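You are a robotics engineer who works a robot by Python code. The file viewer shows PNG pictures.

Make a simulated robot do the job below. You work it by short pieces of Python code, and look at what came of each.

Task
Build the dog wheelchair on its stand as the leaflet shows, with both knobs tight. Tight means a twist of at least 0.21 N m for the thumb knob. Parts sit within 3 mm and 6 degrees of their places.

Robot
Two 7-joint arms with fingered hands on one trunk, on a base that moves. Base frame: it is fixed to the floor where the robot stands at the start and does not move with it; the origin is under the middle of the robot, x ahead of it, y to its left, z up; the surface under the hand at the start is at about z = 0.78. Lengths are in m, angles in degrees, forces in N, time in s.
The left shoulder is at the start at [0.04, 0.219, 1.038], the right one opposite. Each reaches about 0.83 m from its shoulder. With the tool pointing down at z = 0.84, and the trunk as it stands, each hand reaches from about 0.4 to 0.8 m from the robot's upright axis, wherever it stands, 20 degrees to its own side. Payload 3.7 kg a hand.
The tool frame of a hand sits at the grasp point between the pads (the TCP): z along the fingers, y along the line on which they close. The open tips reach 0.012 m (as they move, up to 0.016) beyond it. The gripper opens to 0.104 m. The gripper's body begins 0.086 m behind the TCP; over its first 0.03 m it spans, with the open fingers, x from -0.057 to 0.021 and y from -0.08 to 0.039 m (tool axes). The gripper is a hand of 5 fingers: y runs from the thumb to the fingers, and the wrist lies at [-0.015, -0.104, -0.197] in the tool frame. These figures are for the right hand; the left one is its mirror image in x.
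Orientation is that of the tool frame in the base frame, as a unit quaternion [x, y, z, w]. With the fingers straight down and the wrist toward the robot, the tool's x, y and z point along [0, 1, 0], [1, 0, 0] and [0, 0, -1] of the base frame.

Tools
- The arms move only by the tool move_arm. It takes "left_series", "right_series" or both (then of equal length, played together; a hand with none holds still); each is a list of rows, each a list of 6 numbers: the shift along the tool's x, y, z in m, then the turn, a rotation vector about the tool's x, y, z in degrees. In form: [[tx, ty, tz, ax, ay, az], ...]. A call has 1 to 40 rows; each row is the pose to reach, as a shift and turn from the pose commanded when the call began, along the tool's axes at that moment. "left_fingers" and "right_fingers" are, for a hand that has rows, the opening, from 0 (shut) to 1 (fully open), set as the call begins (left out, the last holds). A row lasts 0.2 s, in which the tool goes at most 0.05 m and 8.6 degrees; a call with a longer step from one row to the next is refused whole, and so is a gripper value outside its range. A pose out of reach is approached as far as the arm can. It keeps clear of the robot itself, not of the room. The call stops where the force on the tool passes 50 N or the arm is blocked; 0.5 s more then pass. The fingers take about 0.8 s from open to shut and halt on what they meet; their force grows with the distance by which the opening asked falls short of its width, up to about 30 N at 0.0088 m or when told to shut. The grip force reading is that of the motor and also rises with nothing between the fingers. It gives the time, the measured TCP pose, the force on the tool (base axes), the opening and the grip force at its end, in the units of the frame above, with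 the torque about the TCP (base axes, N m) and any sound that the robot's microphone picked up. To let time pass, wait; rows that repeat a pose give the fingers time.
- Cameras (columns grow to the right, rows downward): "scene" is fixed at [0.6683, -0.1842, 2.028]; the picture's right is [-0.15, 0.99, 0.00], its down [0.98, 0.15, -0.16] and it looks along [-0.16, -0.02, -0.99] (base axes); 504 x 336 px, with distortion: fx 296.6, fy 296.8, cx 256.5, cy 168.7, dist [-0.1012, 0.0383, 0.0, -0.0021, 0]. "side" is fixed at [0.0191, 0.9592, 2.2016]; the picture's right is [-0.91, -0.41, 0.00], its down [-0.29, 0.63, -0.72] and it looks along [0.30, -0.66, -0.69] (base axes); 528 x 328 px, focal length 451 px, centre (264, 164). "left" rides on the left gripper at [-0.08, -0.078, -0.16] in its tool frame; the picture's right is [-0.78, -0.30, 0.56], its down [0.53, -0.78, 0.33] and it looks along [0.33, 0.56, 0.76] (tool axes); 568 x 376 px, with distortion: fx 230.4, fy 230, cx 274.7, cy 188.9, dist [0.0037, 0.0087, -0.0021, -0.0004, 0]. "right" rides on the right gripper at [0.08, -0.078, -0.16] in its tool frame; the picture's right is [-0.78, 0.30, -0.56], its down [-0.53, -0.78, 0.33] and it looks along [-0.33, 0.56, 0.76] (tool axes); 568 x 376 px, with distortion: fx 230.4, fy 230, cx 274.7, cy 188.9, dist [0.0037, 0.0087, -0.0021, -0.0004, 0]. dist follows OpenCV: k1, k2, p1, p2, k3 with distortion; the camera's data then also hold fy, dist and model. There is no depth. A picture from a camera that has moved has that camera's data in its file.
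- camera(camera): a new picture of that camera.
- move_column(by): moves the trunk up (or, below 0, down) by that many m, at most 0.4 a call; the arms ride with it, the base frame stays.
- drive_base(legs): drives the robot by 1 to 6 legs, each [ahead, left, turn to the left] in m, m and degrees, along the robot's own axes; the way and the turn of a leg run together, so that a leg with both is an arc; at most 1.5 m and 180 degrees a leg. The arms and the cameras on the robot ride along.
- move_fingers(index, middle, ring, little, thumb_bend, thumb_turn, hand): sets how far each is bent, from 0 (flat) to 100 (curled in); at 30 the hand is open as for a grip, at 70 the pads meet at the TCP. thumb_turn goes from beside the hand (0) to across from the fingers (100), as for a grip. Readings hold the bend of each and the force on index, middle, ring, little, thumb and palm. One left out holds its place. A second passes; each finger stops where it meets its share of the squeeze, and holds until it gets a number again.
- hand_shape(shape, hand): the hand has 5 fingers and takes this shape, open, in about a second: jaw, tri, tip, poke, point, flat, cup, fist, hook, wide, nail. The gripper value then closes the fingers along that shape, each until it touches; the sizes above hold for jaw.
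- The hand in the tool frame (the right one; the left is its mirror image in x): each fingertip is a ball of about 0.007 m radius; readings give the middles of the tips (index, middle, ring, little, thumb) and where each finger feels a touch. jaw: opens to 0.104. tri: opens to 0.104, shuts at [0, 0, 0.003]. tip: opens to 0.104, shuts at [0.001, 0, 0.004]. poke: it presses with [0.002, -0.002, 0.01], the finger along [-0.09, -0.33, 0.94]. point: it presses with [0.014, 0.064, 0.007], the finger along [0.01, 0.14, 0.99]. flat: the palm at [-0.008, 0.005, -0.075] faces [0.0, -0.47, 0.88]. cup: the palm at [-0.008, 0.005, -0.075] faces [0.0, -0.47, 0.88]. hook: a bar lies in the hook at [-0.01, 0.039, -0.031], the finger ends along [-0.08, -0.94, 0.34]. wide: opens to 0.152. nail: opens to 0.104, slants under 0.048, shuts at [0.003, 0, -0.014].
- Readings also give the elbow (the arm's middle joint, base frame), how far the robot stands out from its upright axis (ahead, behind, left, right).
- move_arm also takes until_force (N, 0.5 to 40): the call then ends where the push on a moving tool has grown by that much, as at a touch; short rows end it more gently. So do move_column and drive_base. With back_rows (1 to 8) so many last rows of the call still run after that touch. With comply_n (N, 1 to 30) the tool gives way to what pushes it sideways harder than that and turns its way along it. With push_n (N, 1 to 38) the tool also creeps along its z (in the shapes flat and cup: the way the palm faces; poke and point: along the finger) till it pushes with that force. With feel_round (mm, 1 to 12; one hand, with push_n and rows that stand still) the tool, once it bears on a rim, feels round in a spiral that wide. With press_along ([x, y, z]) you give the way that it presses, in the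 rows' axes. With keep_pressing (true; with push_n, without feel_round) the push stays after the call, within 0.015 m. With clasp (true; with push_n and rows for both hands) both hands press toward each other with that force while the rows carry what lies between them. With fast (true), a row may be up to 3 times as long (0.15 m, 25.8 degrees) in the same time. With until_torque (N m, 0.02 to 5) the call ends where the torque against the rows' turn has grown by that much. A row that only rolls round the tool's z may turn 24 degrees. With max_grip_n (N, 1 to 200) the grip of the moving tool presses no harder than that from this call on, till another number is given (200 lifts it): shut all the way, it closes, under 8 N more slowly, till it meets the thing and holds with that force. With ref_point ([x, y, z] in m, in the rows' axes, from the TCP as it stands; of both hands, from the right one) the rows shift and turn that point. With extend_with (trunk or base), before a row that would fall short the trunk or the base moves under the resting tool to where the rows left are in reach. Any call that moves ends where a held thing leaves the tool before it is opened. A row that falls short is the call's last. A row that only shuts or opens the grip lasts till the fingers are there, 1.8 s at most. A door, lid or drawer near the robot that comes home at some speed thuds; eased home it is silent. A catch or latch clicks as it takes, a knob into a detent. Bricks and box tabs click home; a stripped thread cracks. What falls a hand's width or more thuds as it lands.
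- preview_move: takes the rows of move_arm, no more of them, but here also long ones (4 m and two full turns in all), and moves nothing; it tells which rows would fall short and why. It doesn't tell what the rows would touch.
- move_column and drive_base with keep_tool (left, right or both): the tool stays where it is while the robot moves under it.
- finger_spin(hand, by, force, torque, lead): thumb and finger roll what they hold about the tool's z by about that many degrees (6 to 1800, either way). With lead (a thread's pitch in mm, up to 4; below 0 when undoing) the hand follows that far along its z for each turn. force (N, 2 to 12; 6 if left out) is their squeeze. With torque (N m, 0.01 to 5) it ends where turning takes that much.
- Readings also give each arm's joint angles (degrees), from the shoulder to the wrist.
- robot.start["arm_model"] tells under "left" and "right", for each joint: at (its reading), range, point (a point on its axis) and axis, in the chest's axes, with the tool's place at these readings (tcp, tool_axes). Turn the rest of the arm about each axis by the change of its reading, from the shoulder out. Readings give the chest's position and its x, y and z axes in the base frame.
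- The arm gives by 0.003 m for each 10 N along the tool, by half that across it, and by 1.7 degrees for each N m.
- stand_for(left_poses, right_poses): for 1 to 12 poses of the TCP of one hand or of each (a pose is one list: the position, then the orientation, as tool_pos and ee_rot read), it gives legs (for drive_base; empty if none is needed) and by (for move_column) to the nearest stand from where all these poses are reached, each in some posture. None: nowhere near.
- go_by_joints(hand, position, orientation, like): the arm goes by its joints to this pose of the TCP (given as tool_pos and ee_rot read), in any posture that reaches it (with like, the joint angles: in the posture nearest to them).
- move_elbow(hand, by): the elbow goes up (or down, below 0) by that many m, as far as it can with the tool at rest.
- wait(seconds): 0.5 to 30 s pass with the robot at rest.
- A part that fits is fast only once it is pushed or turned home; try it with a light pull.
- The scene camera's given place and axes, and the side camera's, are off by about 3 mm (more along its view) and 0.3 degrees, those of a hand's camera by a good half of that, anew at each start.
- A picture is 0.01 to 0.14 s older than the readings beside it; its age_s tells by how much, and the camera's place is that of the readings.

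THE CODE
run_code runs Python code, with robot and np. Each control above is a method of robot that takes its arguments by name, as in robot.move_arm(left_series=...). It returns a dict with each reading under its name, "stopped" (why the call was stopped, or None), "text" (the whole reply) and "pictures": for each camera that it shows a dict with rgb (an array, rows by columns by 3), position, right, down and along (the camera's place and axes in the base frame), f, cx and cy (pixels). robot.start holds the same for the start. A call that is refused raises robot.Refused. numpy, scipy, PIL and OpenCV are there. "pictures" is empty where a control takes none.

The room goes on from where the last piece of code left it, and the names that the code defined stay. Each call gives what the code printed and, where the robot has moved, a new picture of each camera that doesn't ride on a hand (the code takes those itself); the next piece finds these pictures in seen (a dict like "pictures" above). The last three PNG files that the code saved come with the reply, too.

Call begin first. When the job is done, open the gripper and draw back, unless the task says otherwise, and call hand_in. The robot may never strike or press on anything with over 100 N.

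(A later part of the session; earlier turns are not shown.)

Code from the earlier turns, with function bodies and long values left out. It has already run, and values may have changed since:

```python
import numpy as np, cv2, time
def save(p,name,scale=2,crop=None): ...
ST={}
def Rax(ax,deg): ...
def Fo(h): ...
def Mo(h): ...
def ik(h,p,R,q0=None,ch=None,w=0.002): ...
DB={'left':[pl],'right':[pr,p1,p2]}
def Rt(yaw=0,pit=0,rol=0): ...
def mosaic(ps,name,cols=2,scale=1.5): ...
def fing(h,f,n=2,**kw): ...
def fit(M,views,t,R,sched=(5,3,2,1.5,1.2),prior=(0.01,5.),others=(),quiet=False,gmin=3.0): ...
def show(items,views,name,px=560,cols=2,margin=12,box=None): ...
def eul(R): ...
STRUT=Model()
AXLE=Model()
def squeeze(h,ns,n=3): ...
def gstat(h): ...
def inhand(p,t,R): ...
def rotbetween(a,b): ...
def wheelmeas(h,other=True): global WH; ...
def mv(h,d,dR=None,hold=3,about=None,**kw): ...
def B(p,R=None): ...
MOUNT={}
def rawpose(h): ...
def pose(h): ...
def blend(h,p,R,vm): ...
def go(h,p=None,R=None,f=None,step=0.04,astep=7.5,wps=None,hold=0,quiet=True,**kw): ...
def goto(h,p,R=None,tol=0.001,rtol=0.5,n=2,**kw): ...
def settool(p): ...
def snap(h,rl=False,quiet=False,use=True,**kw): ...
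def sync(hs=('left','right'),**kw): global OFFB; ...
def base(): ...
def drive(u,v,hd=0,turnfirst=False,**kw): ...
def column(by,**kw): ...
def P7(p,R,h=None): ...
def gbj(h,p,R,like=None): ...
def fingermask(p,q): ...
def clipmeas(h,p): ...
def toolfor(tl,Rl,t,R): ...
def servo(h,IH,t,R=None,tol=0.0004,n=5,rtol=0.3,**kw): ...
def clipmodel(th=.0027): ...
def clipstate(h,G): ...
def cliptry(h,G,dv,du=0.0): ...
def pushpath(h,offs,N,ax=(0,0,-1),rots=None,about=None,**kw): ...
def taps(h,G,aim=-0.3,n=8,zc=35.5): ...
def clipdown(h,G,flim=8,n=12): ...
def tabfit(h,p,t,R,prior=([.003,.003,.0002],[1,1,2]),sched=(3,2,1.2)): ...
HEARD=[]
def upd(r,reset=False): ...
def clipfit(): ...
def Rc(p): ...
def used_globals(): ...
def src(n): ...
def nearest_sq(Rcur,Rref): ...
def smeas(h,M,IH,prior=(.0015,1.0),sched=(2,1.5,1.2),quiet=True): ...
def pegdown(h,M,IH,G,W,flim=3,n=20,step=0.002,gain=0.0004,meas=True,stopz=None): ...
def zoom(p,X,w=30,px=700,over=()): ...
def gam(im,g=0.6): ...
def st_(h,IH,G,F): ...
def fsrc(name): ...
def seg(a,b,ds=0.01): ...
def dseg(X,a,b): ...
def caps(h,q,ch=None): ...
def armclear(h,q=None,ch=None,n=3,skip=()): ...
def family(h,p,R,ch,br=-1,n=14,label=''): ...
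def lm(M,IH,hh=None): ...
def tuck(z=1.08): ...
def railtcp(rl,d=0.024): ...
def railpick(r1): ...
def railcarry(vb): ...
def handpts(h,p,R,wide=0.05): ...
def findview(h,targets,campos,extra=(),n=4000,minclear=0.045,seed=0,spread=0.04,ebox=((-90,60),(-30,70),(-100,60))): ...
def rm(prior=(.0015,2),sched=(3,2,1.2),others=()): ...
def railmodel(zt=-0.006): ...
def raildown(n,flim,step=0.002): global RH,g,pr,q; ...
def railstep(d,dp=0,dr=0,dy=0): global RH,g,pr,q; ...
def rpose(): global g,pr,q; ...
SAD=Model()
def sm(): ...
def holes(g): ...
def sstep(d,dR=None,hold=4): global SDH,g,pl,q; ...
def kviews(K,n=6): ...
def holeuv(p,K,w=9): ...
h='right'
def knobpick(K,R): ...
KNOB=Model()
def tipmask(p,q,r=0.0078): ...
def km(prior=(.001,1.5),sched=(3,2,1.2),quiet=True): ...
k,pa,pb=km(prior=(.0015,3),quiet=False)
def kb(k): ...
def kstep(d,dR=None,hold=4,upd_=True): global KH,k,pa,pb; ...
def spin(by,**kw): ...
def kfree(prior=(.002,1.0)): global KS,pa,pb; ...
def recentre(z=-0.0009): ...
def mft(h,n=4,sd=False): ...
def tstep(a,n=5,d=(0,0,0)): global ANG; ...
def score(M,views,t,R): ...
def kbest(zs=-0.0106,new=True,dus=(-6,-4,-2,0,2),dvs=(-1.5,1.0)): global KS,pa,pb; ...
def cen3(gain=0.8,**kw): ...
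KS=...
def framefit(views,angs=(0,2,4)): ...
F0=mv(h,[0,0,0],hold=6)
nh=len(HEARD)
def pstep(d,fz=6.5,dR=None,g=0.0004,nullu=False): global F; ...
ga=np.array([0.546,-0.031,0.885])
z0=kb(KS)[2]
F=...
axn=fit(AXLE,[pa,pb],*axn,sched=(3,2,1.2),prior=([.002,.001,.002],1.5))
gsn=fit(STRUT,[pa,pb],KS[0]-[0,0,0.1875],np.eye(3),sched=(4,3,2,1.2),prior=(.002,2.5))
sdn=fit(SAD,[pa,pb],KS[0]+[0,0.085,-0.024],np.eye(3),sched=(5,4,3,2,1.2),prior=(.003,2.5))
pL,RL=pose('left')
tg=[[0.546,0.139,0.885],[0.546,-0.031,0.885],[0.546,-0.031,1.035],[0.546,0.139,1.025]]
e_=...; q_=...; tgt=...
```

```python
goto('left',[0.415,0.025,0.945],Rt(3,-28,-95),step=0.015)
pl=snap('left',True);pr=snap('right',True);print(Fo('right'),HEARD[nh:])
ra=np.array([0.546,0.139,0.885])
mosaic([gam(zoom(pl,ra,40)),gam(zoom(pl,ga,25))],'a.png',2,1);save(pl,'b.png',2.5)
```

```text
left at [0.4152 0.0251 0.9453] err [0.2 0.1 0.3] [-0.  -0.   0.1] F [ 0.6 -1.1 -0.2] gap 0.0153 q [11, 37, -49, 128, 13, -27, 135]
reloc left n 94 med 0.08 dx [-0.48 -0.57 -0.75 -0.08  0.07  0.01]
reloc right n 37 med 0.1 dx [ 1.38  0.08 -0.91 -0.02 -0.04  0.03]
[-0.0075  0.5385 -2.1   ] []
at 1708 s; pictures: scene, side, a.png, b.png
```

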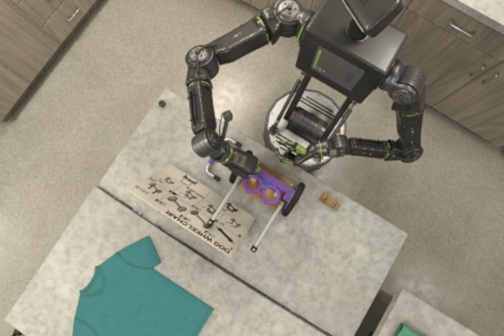

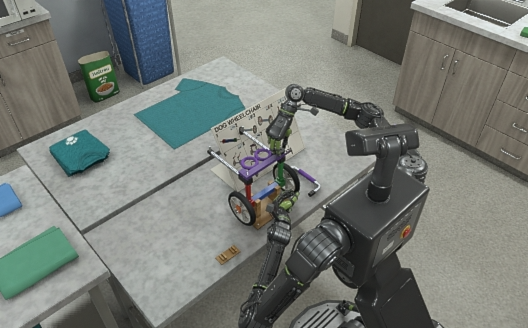

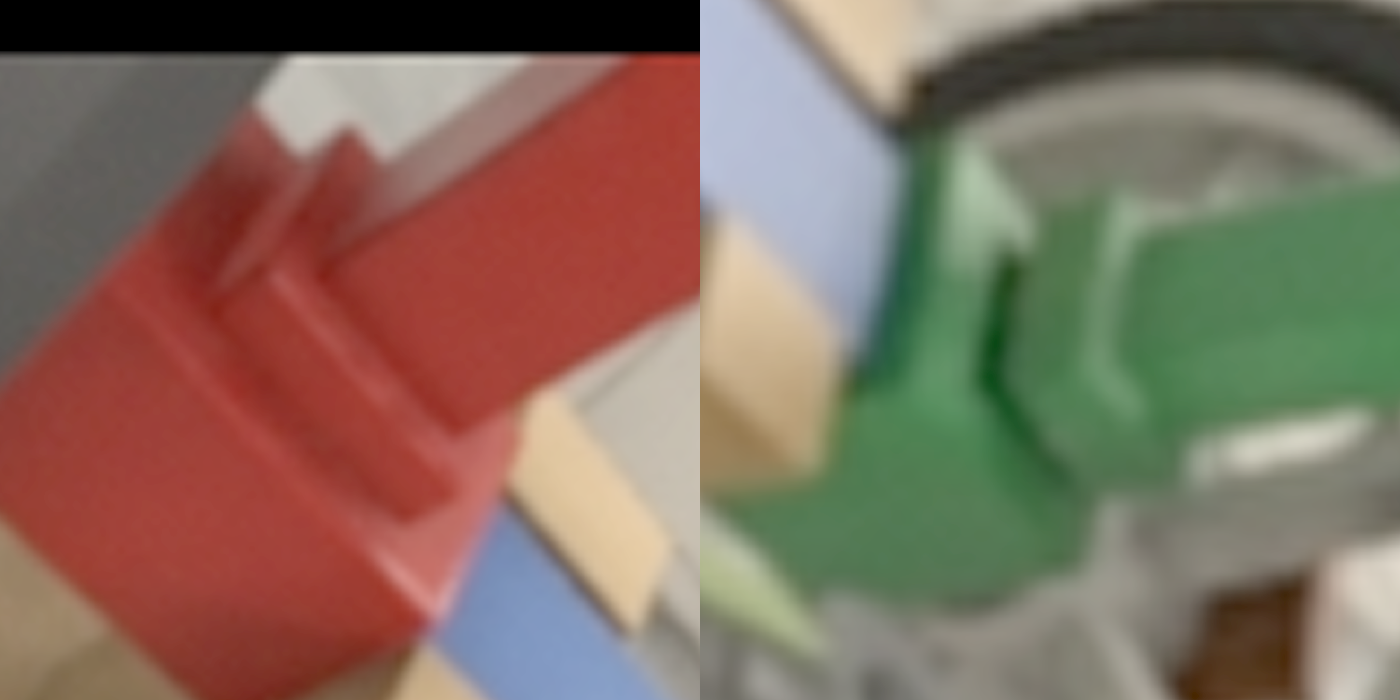

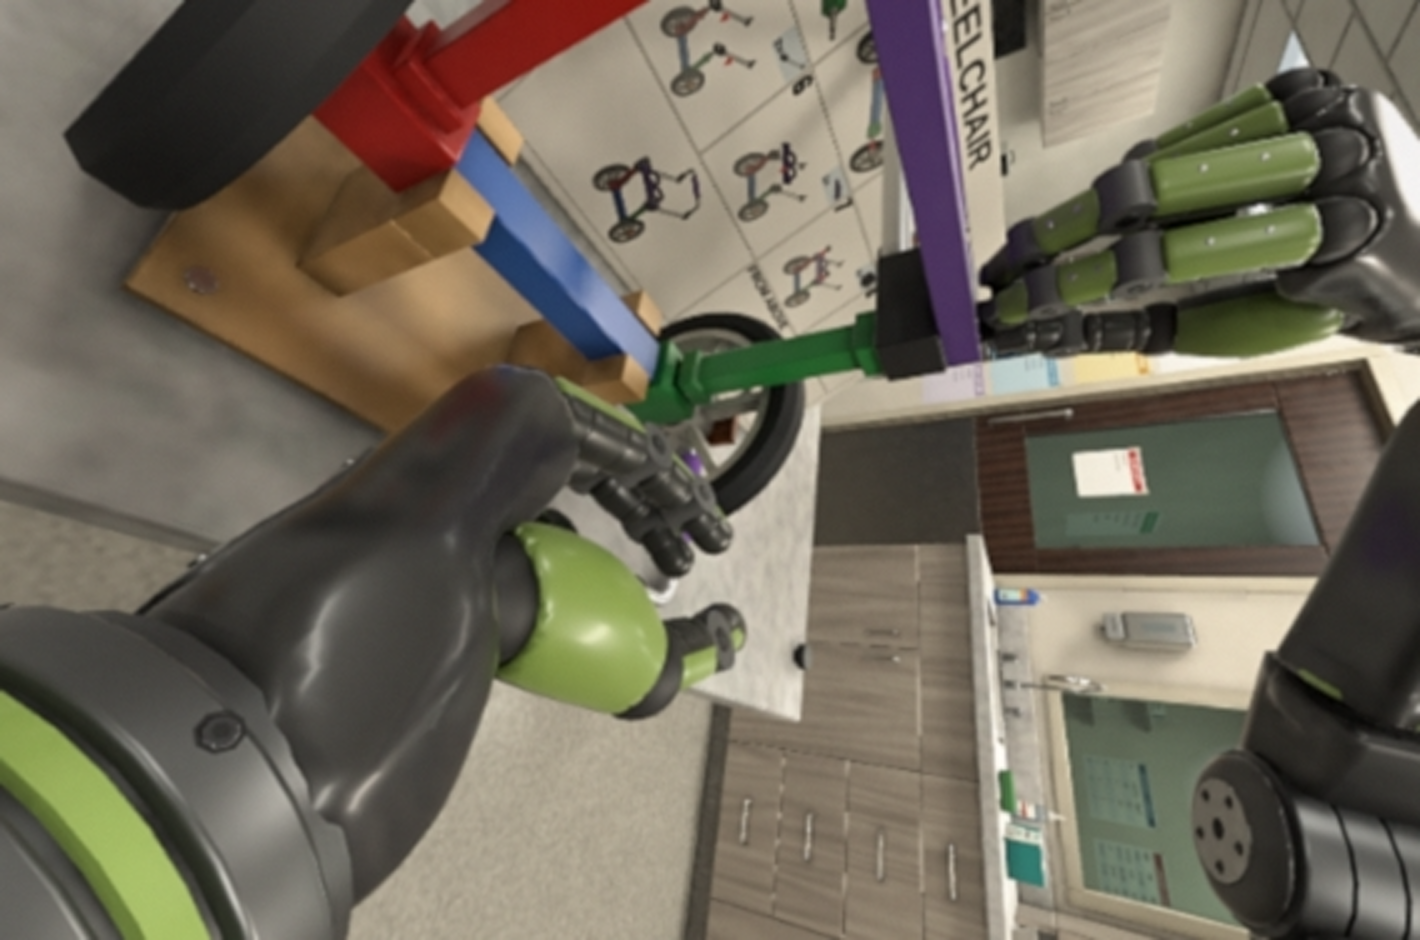

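```python
def coll():
    a_=fit(AXLE,[pa,pb],*axn,sched=(2,1.2),prior=([.001,.001,.002],1.0),quiet=True);return a_
for i in range(14):
    c=np.clip(np.where(np.abs(F)>0.6,F,0)*[0.5,1,0]*0.0004,-0.0006,0.0006)
    F=mv(h,c+[0,0,-0.0012],hold=3)-F0
    print('F',F.round(1),HEARD[nh:],end=' ');kfree()
    if len(HEARD)>nh or F[2]>8: break
```

```text
F [ 0.3  0.9 -1.6] [] knob [-2.5 -0.3 -7.6] [0.7 0.1] in hand [ 1.6  0.  -1.9]
F [ 0.3 -0.1 -1.4] [] knob [-3.4 -0.1 -8.3] [1.6 0.2] in hand [ 1.7 -0.1 -2.1]
F [ 0.9 -0.8 -1.4] [] knob [ -2.7   0.5 -10.3] [ 1.4 -0.4] in hand [ 1.5 -0.  -1.6]
F [ 0.2 -0.6  0. ] [] knob [ -2.4   0.1 -11.3] [ 1.4 -0.7] in hand [ 1.9 -0.4 -2.3]
F [ 0.3 -1.3  2.9] [] knob [ -2.6   0.1 -11.4] [ 1.4 -1. ] in hand [ 1.8 -0.5 -2.3]
F [0.6 0.  3.8] [] knob [ -2.6   0.  -11.3] [ 1.3 -1.4] in hand [ 1.9 -0.4 -2.6]
F [-0.2 -0.7  6. ] [] knob [ -2.7  -0.5 -11.4] [ 1.2 -1.5] in hand [ 2.  -0.5 -2.8]
F [ 0.3 -0.5  7.8] [] knob [ -2.8  -0.6 -11.3] [ 1.6 -1.2] in hand [ 2.1 -0.6 -3. ]
F [ 0.3 -1.   9.3] [] knob [ -2.7  -0.3 -11.4] [ 1.7 -1.3] in hand [ 2.  -0.7 -3.2]
at 1717 s; pictures: scene, side
```

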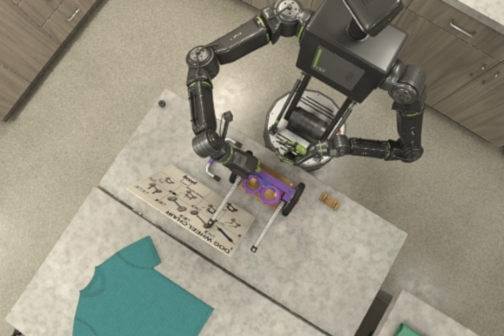

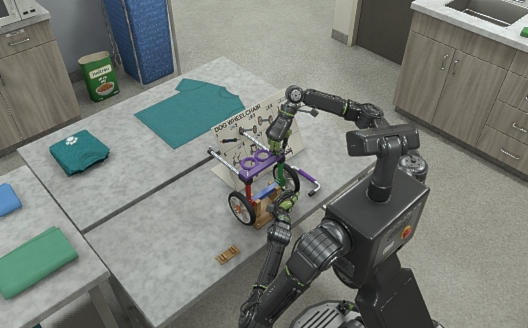

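```python
def wig(d,dR=None,fz=8):
    global F
    F=mv(h,np.array(d)+[0,0,np.clip((F[2]-fz)*0.0004,-0.001,0.001)],dR,hold=3,about=KS[0] if dR is not None else None)-F0
    print('F',F.round(1),'M',Mo(h).round(2),ST[h+'_finger forces'][:5],HEARD[nh:],end=' ');kfree();return len(HEARD)>nh
done=False
for d in([0,-0.001,0],[0,-0.001,0],[0,-0.0008,0],[0,0.001,0],[0,0.001,0],[0.001,0,0],[0.0012,0,0],[0.0012,0,0],[-0.0015,0,0],[-0.0015,0,0]):
    if wig(d): done=True;break
    if np.linalg.norm(F[:2])>2.6: print('side');break
```

```text
F [ 0.  -0.1  9.2] M [ 0.04 -0.    0.06] [10.3, 8.4, 0.1, 0.1, 16.8] [] knob [ -2.9  -0.2 -11.4] [ 1.7 -1.6] in hand [ 1.  -0.9 -3.7]
F [0.2 0.9 7.6] M [ 0.02 -0.    0.01] [9.9, 7.1, 0.0, 0.0, 15.2] [] knob [ -2.9  -0.5 -11.4] [ 1.7 -1.9] in hand [ 1.5 -0.8 -3.6]
F [-0.   1.1  7.2] M [ 0.06 -0.01  0.05] [10.0, 7.2, 0.0, 0.0, 15.3] [] knob [ -3.6  -1.5 -11.3] [ 1.9 -1.9] in hand [ 1.4 -0.8 -3.4]
F [0.4 1.1 7.4] M [ 0.01 -0.02  0.01] [9.8, 7.2, 0.1, 0.1, 15.4] [] knob [ -3.9  -0.7 -11.5] [ 2.5 -2. ] in hand [ 1.4 -0.7 -3.4]
F [ 0.3 -0.1  7.6] M [-0.07 -0.02  0.05] [9.7, 7.1, 0.0, 0.0, 15.6] [] knob [ -3.8  -0.1 -11.5] [ 2.4 -2.4] in hand [ 1.4 -0.7 -3.5]
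F [ 0.3 -0.2  8.1] M [0.02 0.03 0.03] [9.9, 7.0, 0.1, 0.0, 15.7] [] knob [ -2.   -0.6 -11.3] [ 2.3 -2. ] in hand [ 1.6 -0.9 -3.8]
F [-0.  -0.5  9.3] M [0.01 0.07 0.04] [9.9, 6.8, 0.0, 0.0, 15.8] [] knob [ -0.2  -0.4 -11.2] [ 2.3 -1.7] in hand [ 1.5 -0.9 -3.8]
F [-0.  -0.3  9.6] M [-0.01  0.03  0.06] [10.1, 6.7, 0.0, 0.1, 16.0] [] knob [  1.2  -0.5 -11. ] [ 2.4 -1.4] in hand [ 1.5 -0.9 -3.9]
F [-0.2 -0.3  8.2] M [0.03 0.01 0.05] [8.4, 7.3, 0.0, 0.1, 15.3] [] knob [ -1.2  -0.3 -11.2] [ 1.9 -1.6] in hand [ 1.4 -0.8 -3.6]
F [ 0.3 -0.5  7.4] M [0.04 0.01 0.03] [8.4, 7.6, 0.0, 0.1, 15.1] [] knob [ -2.   -0.1 -11.4] [ 1.9 -1.7] in hand [ 1.3 -0.6 -3.3]
at 1726 s; pictures: scene, side
```

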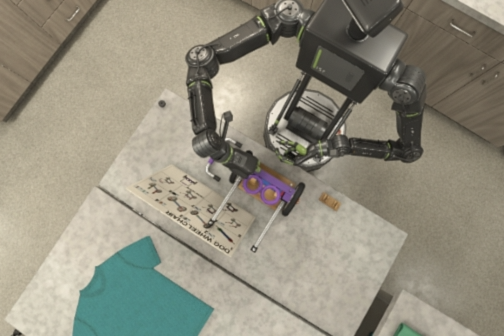

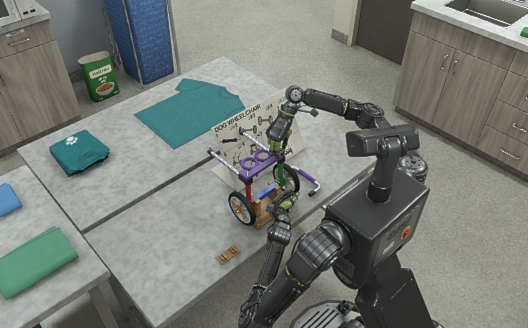

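```python
kfree();z0=kb(KS)[2];pb0=pb
for i in range(14):
    c=np.clip(np.where(np.abs(F)>0.6,F,0)*[0.5,1,0]*0.0004,-0.0006,0.0006)
    F=mv(h,c+[0,0,0.0016 if F[2]>2.5 else 0.0008],hold=4)-F0
    print('F',F.round(1),HEARD[nh:],end=' ');kfree()
    if len(HEARD)>nh or F[2]<-3.2 or kb(KS)[2]-z0>0.002: break
mosaic([gam(zoom(pb0,ga,25)),gam(zoom(pb,ga,25))],'a.png',2,1)
```

```text
knob [ -2.1   0.  -11.4] [ 2.1 -1.8] in hand [ 1.2 -0.5 -3.3]
F [0.2 0.6 4.4] [] knob [ -2.1  -0.4 -11.3] [ 2.3 -2. ] in hand [ 1.5 -0.5 -3.3]
F [0.1 0.5 2.8] [] knob [ -1.7  -0.4 -11.3] [ 2.3 -2.3] in hand [ 1.4 -0.3 -2.9]
F [0.  0.8 1.2] [] knob [ -2.   -1.7 -11.1] [ 2.1 -2.1] in hand [ 1.4 -0.  -2.7]
F [0.  0.5 0.3] [] knob [ -1.1  -1.5 -11. ] [ 2.2 -2.2] in hand [ 1.5 -0.3 -2.7]
F [ 0.3  0.2 -2. ] [] knob [ -0.7  -0.2 -11.2] [ 2.1 -2.3] in hand [ 1.2  0.1 -1.9]
F [ 0.2  0.5 -2.7] [] knob [ -1.1   0.2 -10.3] [ 2.  -1.7] in hand [ 1.4  0.  -2.2]
F [ 0.6  0.7 -3. ] [] knob [-2.2 -0.1 -9.4] [ 1.7 -1.7] in hand [ 1.4  0.2 -2. ]
at 1733 s; pictures: scene, side, a.png
```

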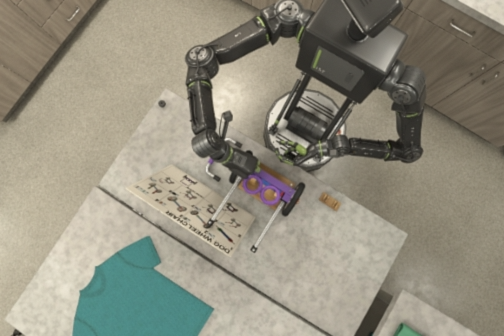

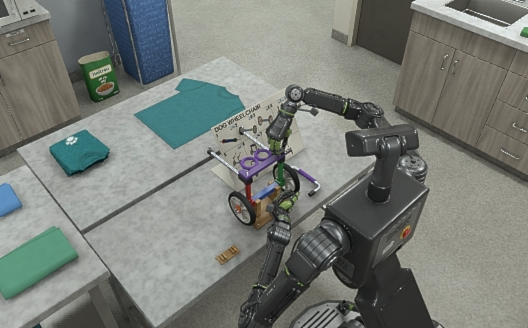

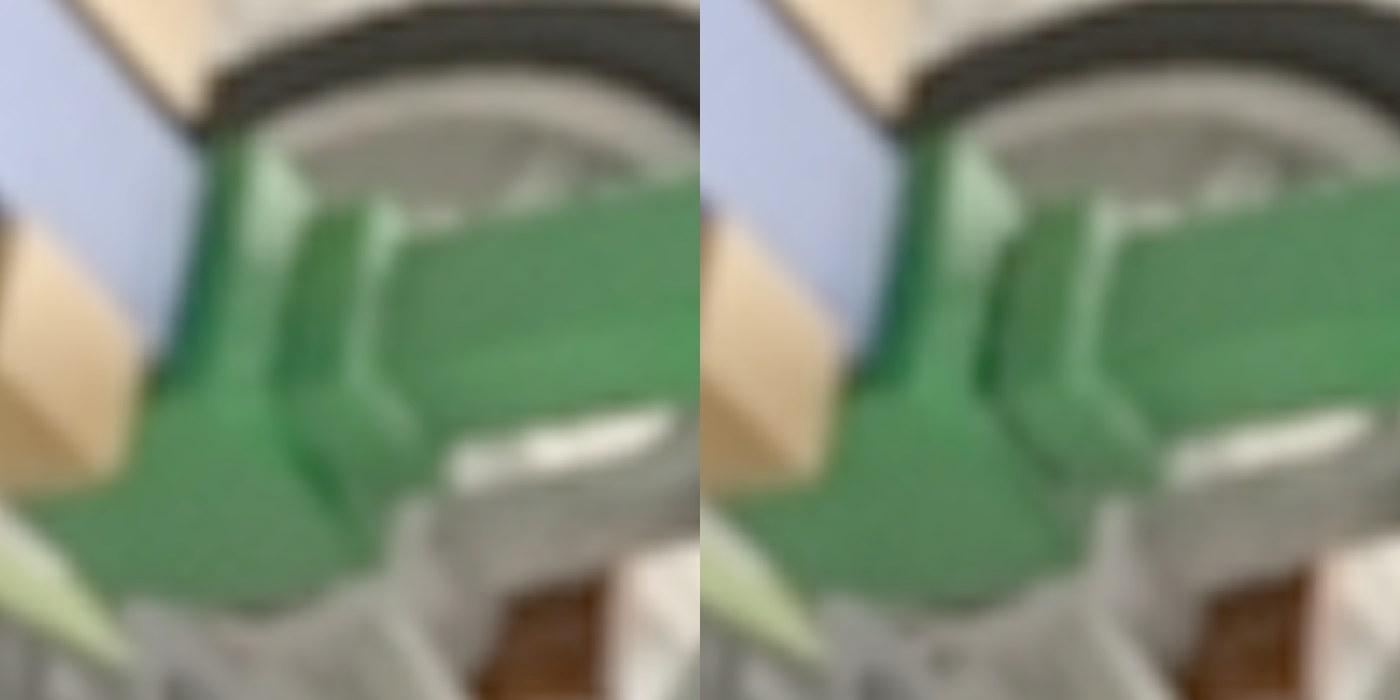

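```python
for i in range(16):
    c=np.clip(np.where(np.abs(F)>0.6,F,0)*[0.5,1,0]*0.0004,-0.0006,0.0006)
    F=mv(h,c+[0,0,-0.0009 if F[2]<3 else -0.0013],hold=3)-F0
    print('F',F.round(1),HEARD[nh:],end=' ');kfree()
    if len(HEARD)>nh or F[2]>15.5 or np.linalg.norm(F[:2])>2.6: break
mosaic([gam(zoom(pb,ga,25)),gam(zoom(pb,ra,40))],'a.png',2,1)
```

```text
F [ 0.3  0.6 -1.9] [] knob [ -2.    0.6 -10. ] [ 2.2 -1.3] in hand [ 1.3  0.3 -2. ]
F [-0.   0.2 -1.4] [] knob [ -1.8   0.  -10.8] [ 2.3 -1.3] in hand [ 1.2  0.3 -2. ]
F [ 0.3 -0.1 -1.2] [] knob [ -1.7   0.2 -11.2] [ 2.1 -1.6] in hand [ 1.3  0.2 -2.2]
F [ 0.3 -0.5  0.8] [] knob [ -3.3  -0.3 -11.6] [ 2.  -1.5] in hand [ 1.3  0.2 -2.4]
F [ 0.4 -1.2  2.6] [] knob [ -3.2  -0.4 -11.2] [ 2.4 -1.5] in hand [ 1.6 -0.2 -2.9]
F [0.2 0.5 3.7] [] knob [ -3.9  -0.7 -11.4] [ 2.4 -1.3] in hand [ 1.6 -0.  -2.9]
F [0.2 0.2 6.8] [] knob [ -4.2  -0.4 -11.4] [ 2.3 -2. ] in hand [ 1.6 -0.3 -3.5]
F [ 0.3 -0.6  9. ] [] knob [ -3.1  -0.1 -11.4] [ 2.1 -2.3] in hand [ 1.6 -0.3 -3.6]
F [ 0.2 -1.  10.7] [] knob [ -2.7  -0.1 -11.3] [ 1.8 -2.6] in hand [ 1.8 -0.5 -3.9]
F [ 0.4 -1.2 12.3] [] knob [ -2.6  -0.1 -11.3] [ 1.3 -2.7] in hand [ 1.8 -0.5 -4. ]
F [ 0.3 -0.7 14.2] [] knob [ -2.4   0.  -11.4] [ 1.  -2.9] in hand [ 1.8 -0.5 -3.9]
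F [ 0.  -0.3 15.7] [] knob [ -3.1  -0.7 -11.2] [ 1.1 -2.8] in hand [ 2.  -0.7 -4.6]
at 1744 s; pictures: scene, side, a.png
```

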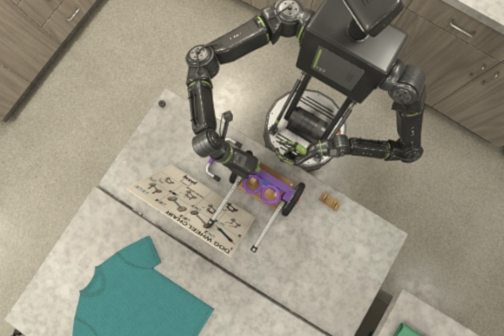

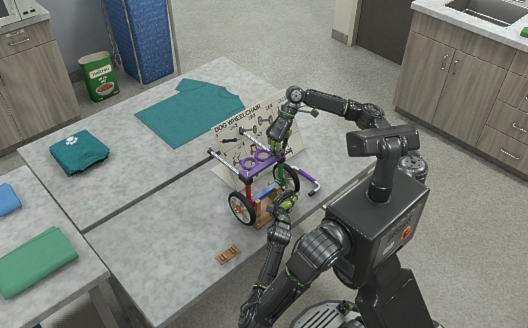

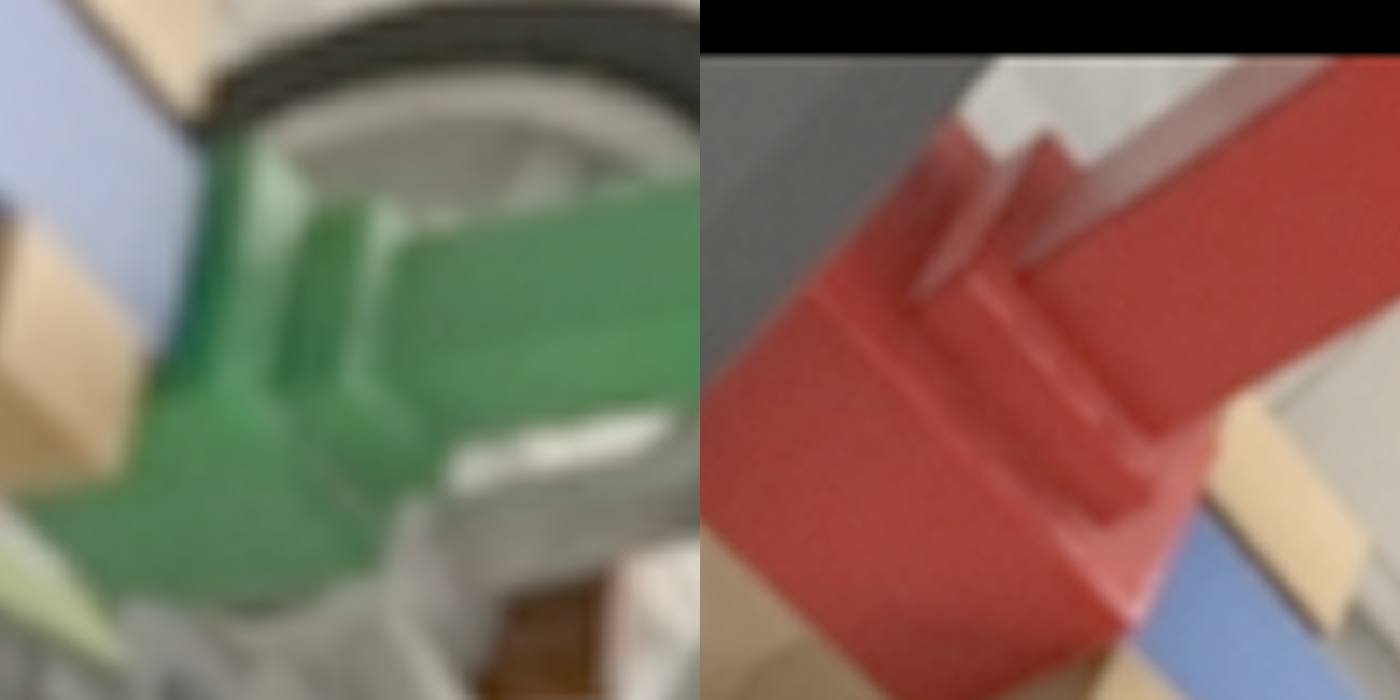

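```python
kfree();z0=kb(KS)[2]
for i in range(22):
    c=np.clip(np.where(np.abs(F)>0.6,F,0)*[0.5,1,0]*0.0004,-0.0006,0.0006)
    F=mv(h,c+[0,0,0.0022 if F[2]>2.5 else 0.0014],hold=3)-F0
    print('F',F.round(1),HEARD[nh:],end=' ');kfree()
    if len(HEARD)>nh or F[2]<-4.3 or kb(KS)[2]-z0>0.0105: break
mosaic([gam(zoom(pb,ga,25)),gam(zoom(pb,ra,40))],'a.png',2,1);save(pa,'b.png',2)
```

```text
knob [ -3.3  -0.7 -11.1] [ 1.6 -2.7] in hand [ 2.  -0.7 -4.6]
F [ 0.3 -0.4 13. ] [] knob [ -3.1  -0.6 -11.1] [ 1.7 -2.7] in hand [ 2.  -0.8 -4.5]
F [0.2 0.6 9.5] [] knob [ -3.2  -0.2 -11.5] [ 1.6 -2.6] in hand [ 1.9 -0.4 -3.9]
F [0.2 0.1 6.4] [] knob [ -4.   -0.7 -11.2] [ 1.8 -2.6] in hand [ 2.3 -0.2 -3.6]
F [0.2 0.6 2.9] [] knob [ -3.9  -0.3 -11.1] [ 1.8 -2.8] in hand [ 2.4 -0.2 -3.4]
F [ 0.3  0.8 -1.1] [] knob [ -3.8  -1.2 -11.2] [ 2.1 -2.7] in hand [ 2.3  0.2 -2.5]
F [ 0.5  0.7 -2.9] [] knob [ -3.7  -0.8 -10.4] [ 2.  -2.7] in hand [ 2.2  0.3 -2.2]
F [ 0.4  0.8 -3. ] [] knob [-3.3 -0.6 -9. ] [ 2.4 -2.2] in hand [ 1.9  0.4 -2.1]
F [ 0.6  1.  -3. ] [] knob [-3.5 -0.8 -7.6] [ 2.3 -1.8] in hand [ 2.   0.4 -2.3]
F [ 0.3  0.4 -2.9] [] knob [-2.4  0.5 -6.3] [ 2. -2.] in hand [ 1.8  0.4 -1.9]
F [ 0.4  0.4 -3.4] [] knob [-2.5  0.4 -5.3] [ 2.1 -1.7] in hand [ 1.9  0.3 -2.2]
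F [ 0.   0.2 -3.2] [] knob [-2.6  0.3 -3.2] [ 1.5 -1.7] in hand [ 2.2 -0.2 -2.3]
F [ 0.4  0.8 -2.4] [] knob [-2.7 -0.5 -2. ] [ 1.1 -1.7] in hand [ 2.2 -0.2 -2.5]
F [ 0.5  0.4 -2.9] [] knob [-2.3 -0.7 -0.5] [ 0.9 -0.9] in hand [ 2.3 -0.3 -2.6]
at 1756 s; pictures: scene, side, a.png, b.png
```

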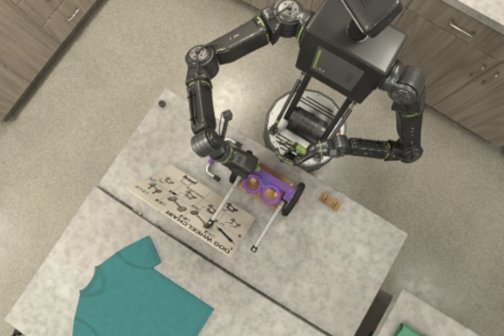

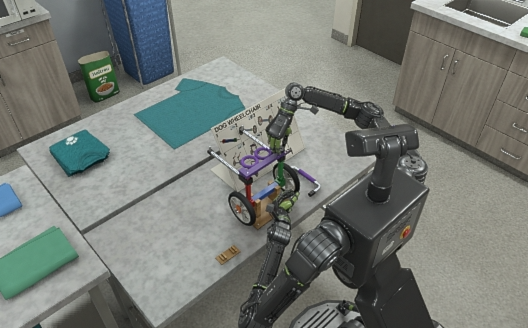

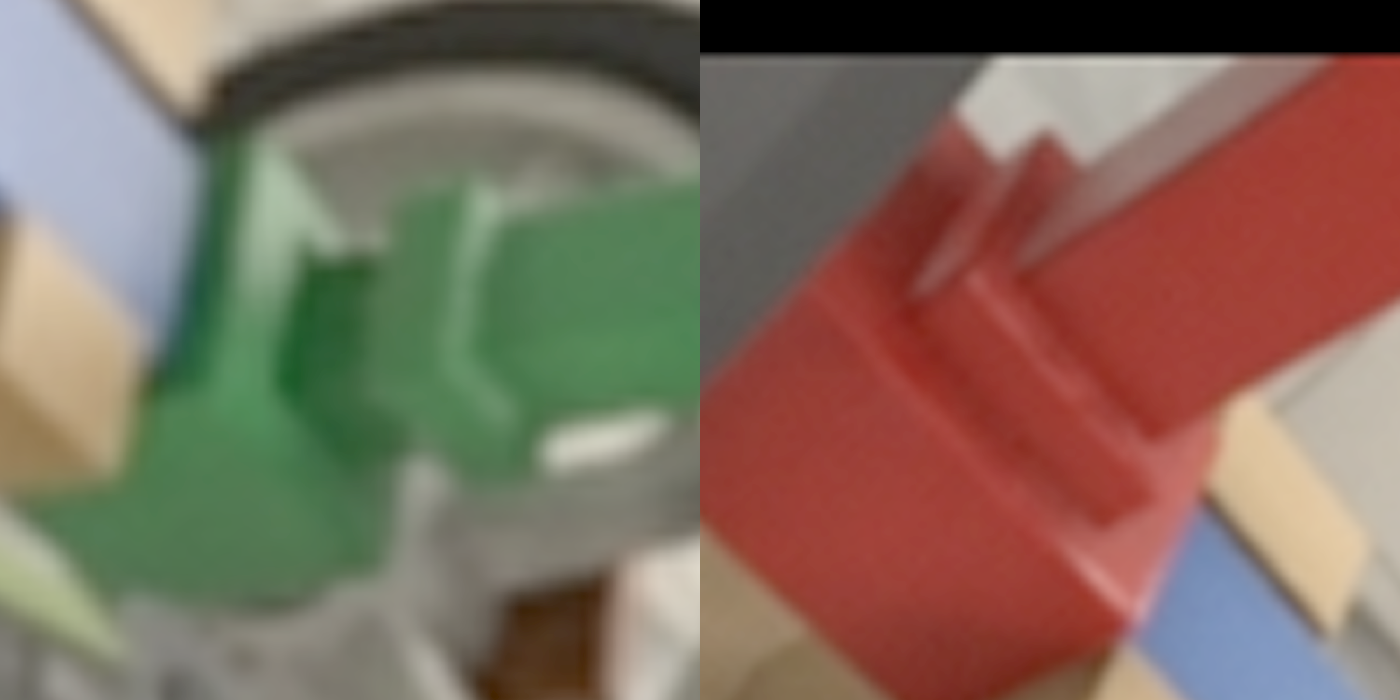

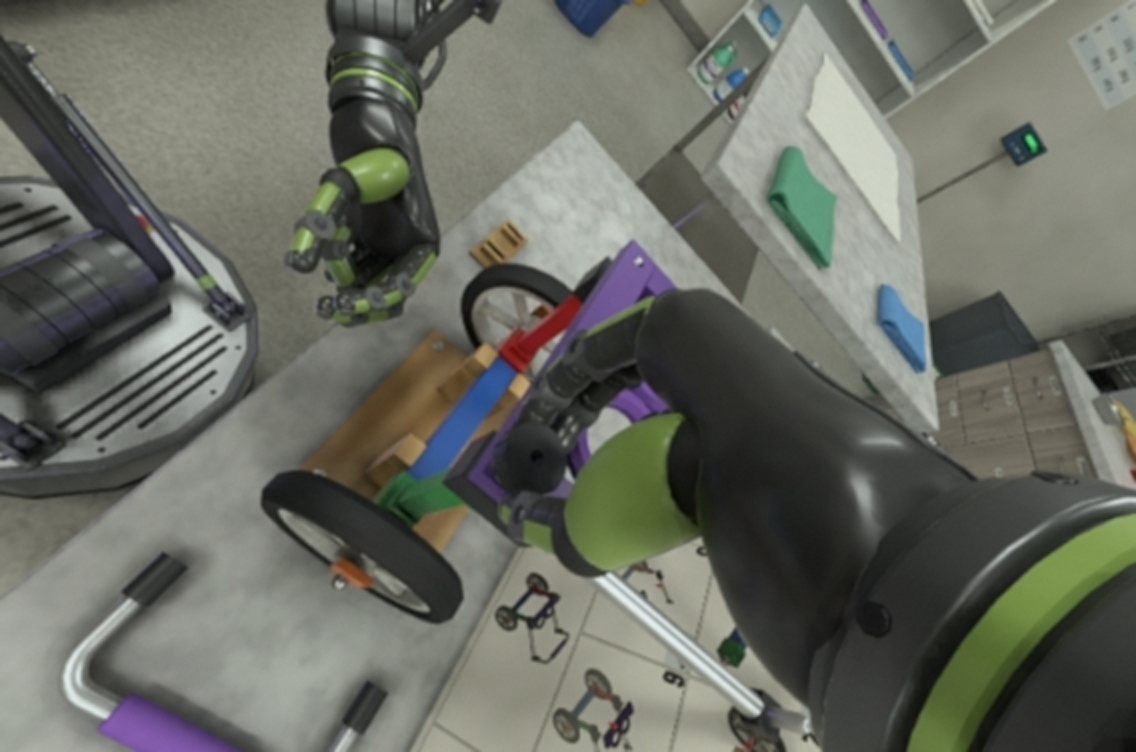

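```python
for i in range(20):
    c=np.clip(np.where(np.abs(F)>0.6,F,0)*[0.5,1,0]*0.0004,-0.0006,0.0006)
    F=mv(h,c+[0,0,-0.0015 if F[2]<3 else -0.0013],hold=3)-F0
    print('F',F.round(1),HEARD[nh:],end=' ');kfree()
    if len(HEARD)>nh or F[2]>11 or np.linalg.norm(F[:2])>2.6: break
```

```text
F [ 0.   0.4 -1.8] [] knob [-3.2 -1.1 -1.6] [ 1.1 -0.4] in hand [ 2.5 -0.4 -2.8]
F [ 0.   0.6 -1.9] [] knob [-2.4 -1.  -2.4] [ 1.3 -0.4] in hand [ 2.4 -0.3 -2.7]
F [ 0.4  0.7 -1.9] [] knob [-2.9 -0.9 -4.4] [ 1.4 -0.6] in hand [ 2.8 -0.4 -2.7]
F [ 0.2  0.2 -1.8] [] knob [-4.4 -1.3 -4.4] [ 2.  -0.8] in hand [ 3.8 -1.1 -4.4]
F [ 0.3  0.7 -1.9] [] knob [-4.9 -1.5 -4.5] [ 2.3 -0.4] in hand [ 4.  -1.4 -5.1]
F [ 0.4  0.6 -2.3] [] knob [-4.6 -2.  -4.7] [ 2.6 -0.3] in hand [ 4.4 -1.6 -5.5]
F [ 0.3  0.3 -2. ] [] knob [-5.7 -2.7 -4.5] [3.  0.3] in hand [ 5.1 -2.2 -7.2]
   **  heard : snap
F [ 0.2 -0.9 -1.3] [(1763.3, 'snap')] knob [-5.6 -2.7 -6.2] [3.5 0.7] in hand [ 5.1 -2.3 -7. ]
at 1763 s; pictures: scene, side
```

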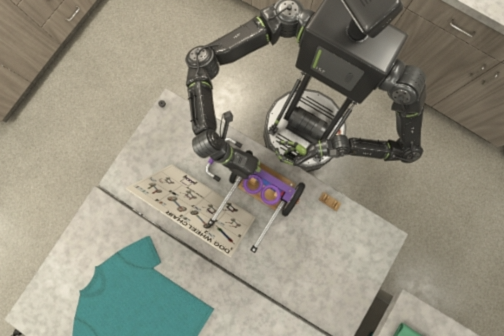

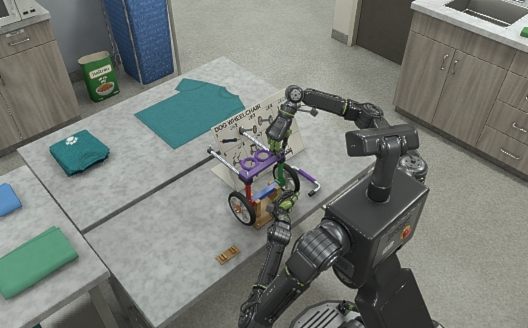

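```python
nh=len(HEARD)
kbest(zs=-0.0108,dus=(-4,-2,0),dvs=(-1,))
for i in range(4):
    c=np.clip(np.where(np.abs(F)>0.6,F,0)*[0.5,1,0]*0.0004,-0.0006,0.0006)
    F=mv(h,c+[0,0,-0.001],hold=3)-F0;print(F.round(1),HEARD[nh:])
    if F[2]>3: break
kfree()
F=mv(h,[0,0,0.001],hold=3)-F0;print(F.round(1))
fing(h,0.42,4);gstat(h);print(mv(h,[0,0,0],hold=6))
kbest(zs=-0.0105,dus=(-4,-2,0,2),dvs=(-1,))
mosaic([gam(zoom(pb,ga,25)),gam(zoom(pb,ra,40))],'a.png',2,1);print(HEARD[-3:])
```

```text
knob [ -2.9   0.  -10.9] [-0.1 -0.4] in hand [ 2.9 -0.3 -2.4] score [1.23 1.22 1.22]
[ 0.1  0.3 -0.6] []
[0.1 0.3 1.6] []
[-0.2 -0.9  4.2] []
knob [ -3.4   0.2 -11.1] [ 0.  -1.2] in hand [ 3.1 -0.3 -3. ]
[ 0.1 -1.   1.7]
right t 1769.0 z 1.038 gap 0.0441 ff [0.1, 0.0, 0.1, 0.1, 0.1] tips [[9, 28, 4], [-9, 29, 2], [0, -30, 2]] touch None F [-0.7 -0.3  0.2] M [-0.02 -0.01  0.  ] 
[ 0.1684 -0.2224  0.36  ]
knob [ -2.8  -0.8 -10.4] [-0.7 -0. ] in hand [ 2.4 -1.6 -4.6] score [1.3  1.3  1.29 0.97]
[(1206.4, 'snap'), (1548.6, 'pop'), (1763.3, 'snap')]
at 1771 s; pictures: scene, side, a.png
```

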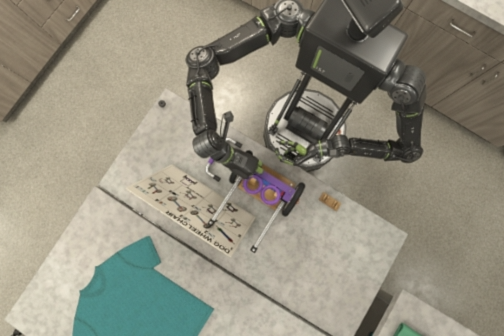

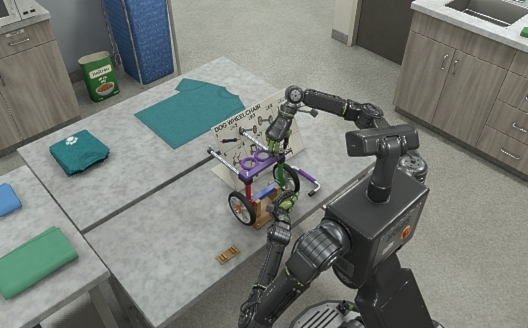

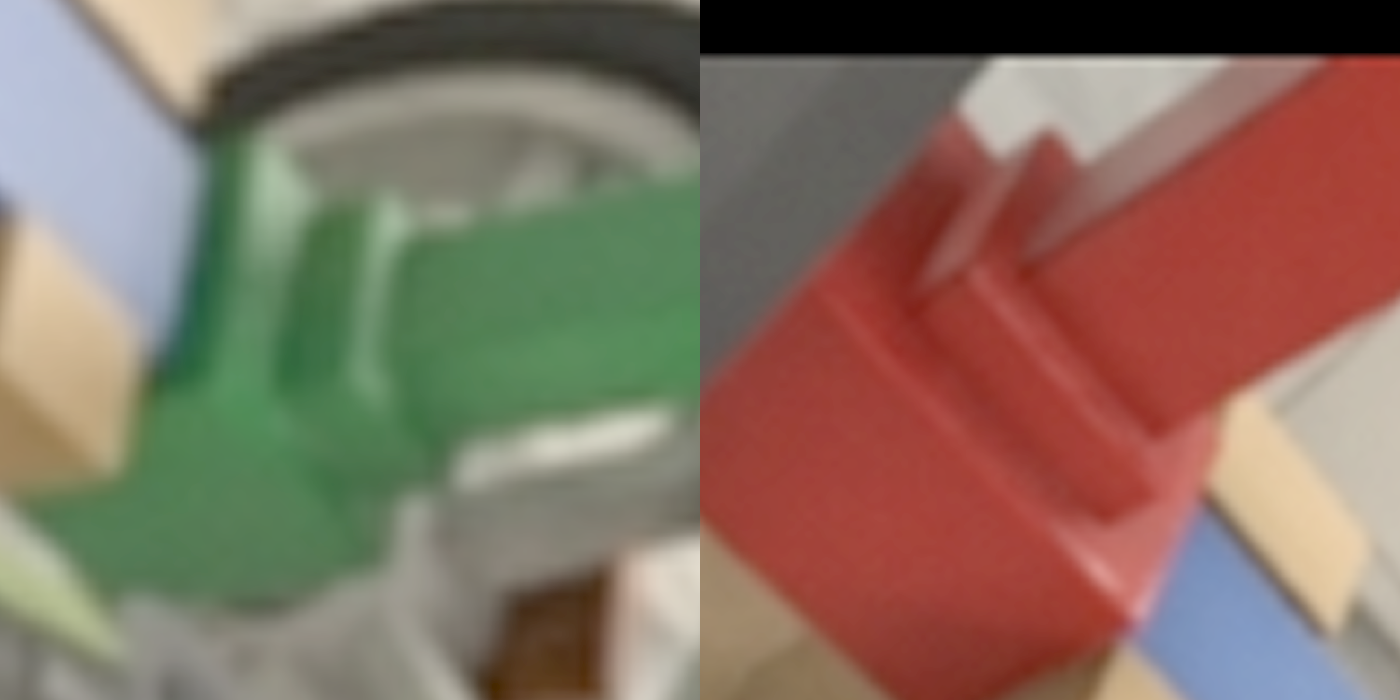

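```python
KT=np.array([0.0,0.0005,-0.0014])
cen3(0.9);cen3();
F0,M0=mft(h,10,True);print(F0.round(2),M0.round(3));F0=np.array([0,0,0.]);M0=np.zeros(3)
nh=len(HEARD)
squeeze(h,[3,6],3)
F=mv(h,[0,0,-0.0012],hold=3);print(F.round(1))
squeeze(h,[12],3)
for i in range(4):
    c=np.clip(np.where(np.abs(F)>0.6,F,0)*[1,1,0]*0.0004,-0.0006,0.0006)
    F=mv(h,c+[0,0,np.clip((F[2]-4)*0.0005,-0.0009,0.0005)],hold=3);print(F.round(1))
    if F[2]>3: break
squeeze(h,[19],3);kfree();print(HEARD[nh:])
```

```text
knob [ -2.3  -0.8 -10.5] [-1.   0.2] in hand [-0.3  0.9 -3. ]
knob [ -2.5  -1.1 -10.4] [-0.9  0.3] in hand [ 1.1  0.8 -1.4]
sd [0.44 0.47 0.51] [0.022 0.017 0.014]
[0.16 0.02 0.03] [ 0.011 -0.011  0.01 ]
right t 1777.0 z 1.041 gap 0.0252 ff [1.9, 1.3, 0.0, 0.0, 2.1] tips [[9, 20, 4], [-9, 19, 4], [0, -21, 4]] touch [[7.5, 14.5, 5.0], [-6.9, 12.4, 3.4], [0.9, -14.1, 2.5]] F [-0.9  0.6 -0.3] M [0.01 0.04 0.01] 
right t 1777.7 z 1.041 gap 0.024 ff [2.8, 2.1, 0.0, 0.0, 3.8] tips [[9, 20, 4], [-9, 19, 4], [-1, -20, 3]] touch [[6.7, 13.8, 4.9], [-6.8, 13.4, 4.0], [1.0, -14.0, 2.9]] F [-0.6  1.5 -0.4] M [ 0.02  0.02 -0.02] 
[0.1 0.3 1.5]
right t 1779.5 z 1.0399 gap 0.0238 ff [4.7, 4.3, 0.0, 0.0, 8.2] tips [[9, 18, 4], [-8, 18, 4], [-1, -20, 3]] touch [[7.4, 13.7, 4.5], [-6.9, 12.7, 4.1], [1.4, -13.5, 2.8]] F [0.8 0.7 1.3] M [ 0.   -0.01  0.  ] 
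[-0.1  0.6  1. ]
[-0.1  0.1  2.9]
[-0.2  0.3  4.7]
right t 1783.5 z 1.0377 gap 0.0212 ff [10.1, 9.0, 0.0, 0.1, 17.9] tips [[9, 18, 4], [-9, 18, 3], [0, -19, 2]] touch [[8.3, 13.4, 3.7], [-7.2, 13.6, 3.3], [0.5, -14.0, 2.8]] F [-0.1  0.4  4. ] M [-0.02  0.04  0.01] 
knob [ -2.6  -0.5 -10.8] [-1.   0.1] in hand [ 0.9  0.8 -2. ]
[]
at 1784 s; pictures: scene, side
```

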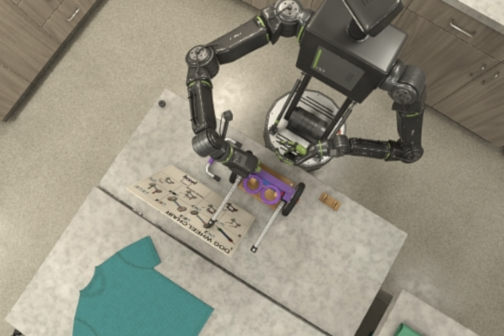

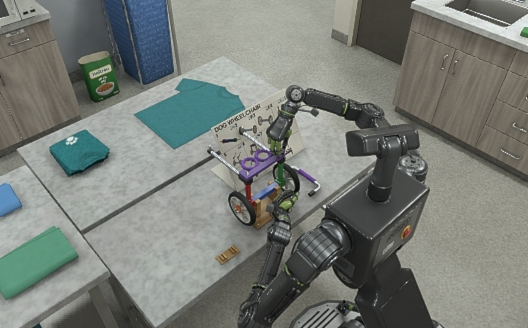

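```python
ANG=0;LOG=[]
def tstep2(a,n=6,fz=4.0):
    global ANG,F
    c=np.clip(np.where(np.abs(F)>0.7,F,0)*[1,1,0]*0.0003,-0.0006,0.0006)+[0,0,np.clip((F[2]-fz)*0.0004,-0.0008,0.0004)]
    mv(h,c,Rax([0,0,1],-a),hold=1,about=KS[0],astep=2.0);ANG+=a
    Fs=[];Ms=[];Ts=[]
    for i in range(n):
        upd(robot.move_arm(**{h+'_series':[[0]*6]}));Fs.append(Fo(h));Ms.append(Mo(h));Ts.append(np.array(ST[h+'_fingertips'])[[0,1,4]])
    F=np.mean(Fs,0);M=np.mean(Ms,0);Tm=np.mean(Ts,0)*1e3
    print('ang',ANG,'F',F.round(1),'Mz %.3f'%M[2],'ff',np.array(ST[h+'_finger forces'])[[0,1,4]],'tips',Tm[:,:2].round(1).tolist(),HEARD[nh:],end=' ');kfree()
    LOG.append((ANG,M[2]));return M[2],Tm
for a in(3,3,3,3,3):
    Mz,Tm=tstep2(a)
    if Mz>0.265 or np.linalg.norm(F[:2])>3 or len(HEARD)>nh or inhand(pa,*KS)[0][0]<-0.0018: break
```

```text
ang 3 F [-0.3 -0.7  5.2] Mz 0.055 ff [10.7  7.7 19. ] tips [[8.8, 18.0], [-8.9, 17.7], [-1.2, -19.2]] [] knob [ -3.8  -0.5 -11.1] [-0.6 -0.1] in hand [ 1.   0.9 -1.7]
ang 6 F [-0.4  0.   4.8] Mz 0.145 ff [11.9  7.7 19.5] tips [[10.0, 17.9], [-8.8, 17.6], [-1.2, -18.4]] [] knob [ -3.8  -0.1 -11.2] [ 0.1 -0.3] in hand [ 1.6  1.3 -1.6]
   **  heard : pop
ang 9 F [-0.5 -0.1  3.8] Mz 0.197 ff [11.9  7.7 19.7] tips [[10.0, 17.9], [-8.1, 17.0], [0.1, -19.3]] [(1789.6, 'pop')] knob [ -4.7  -0.4 -11.4] [ 1.  -0.4] in hand [ 1.6  1.2 -1.5]
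at 1792 s; pictures: scene, side
```

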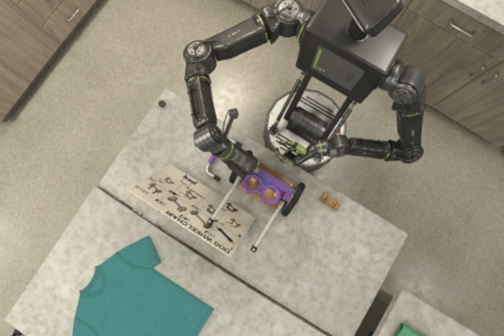

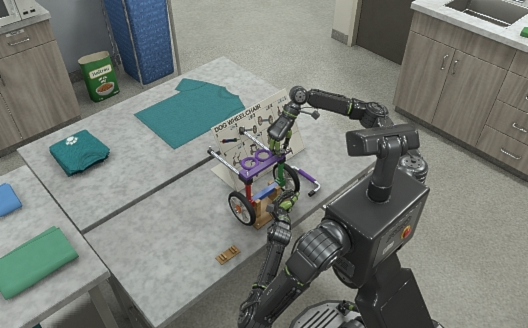

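```python
nh=len(HEARD)
for a in(3,3,3,3,3,3):
    Mz,Tm=tstep2(a,fz=3)
    if Mz>0.27 or np.linalg.norm(F[:2])>3 or len(HEARD)>nh or inhand(pa,*KS)[0][0]<-0.0015 or Tm[2,0]>1.5: break
gsn=fit(STRUT,[pa,pb],KS[0]-[0,0,0.1875],np.eye(3),sched=(4,3,2,1.2),prior=(.002,3.5))
sdn=fit(SAD,[pa,pb],KS[0]+[0,0.085,-0.0225],np.eye(3),sched=(5,4,3,2,1.2),prior=(.003,2.5))
for x in(gsn,sdn): print(x[0].round(4),np.round(eul(x[1]),1))
```

```text
ang 12 F [-0.1 -0.1  0.8] Mz 0.085 ff [10.5 10.8 18.6] tips [[8.6, 16.6], [-9.3, 17.1], [2.2, -18.9]] [] knob [ -3.6   0.  -11.5] [ 0.5 -1.2] in hand [ 1.4  1.3 -1.2]
fit n 353 med 0.37 inl 0.6 t [ 0.5463 -0.0306  0.8545] d [-0.08  0.57  1.33  0.43 -0.3   0.18] sd [0.18 0.15 0.12 0.09 0.1  0.49]
fit n 442 med 0.26 inl 0.77 t [0.549  0.0539 1.0182] d [ 2.58  0.08 -0.    0.63  3.79 -0.28] sd [0.06 0.18 0.04 0.05 0.15 0.06]
[ 0.5463 -0.0306  0.8545] [ 0.2 -0.3  0.4]
[0.549  0.0539 1.0182] [-0.3  3.8  0.6]
at 1794 s; pictures: scene, side
```

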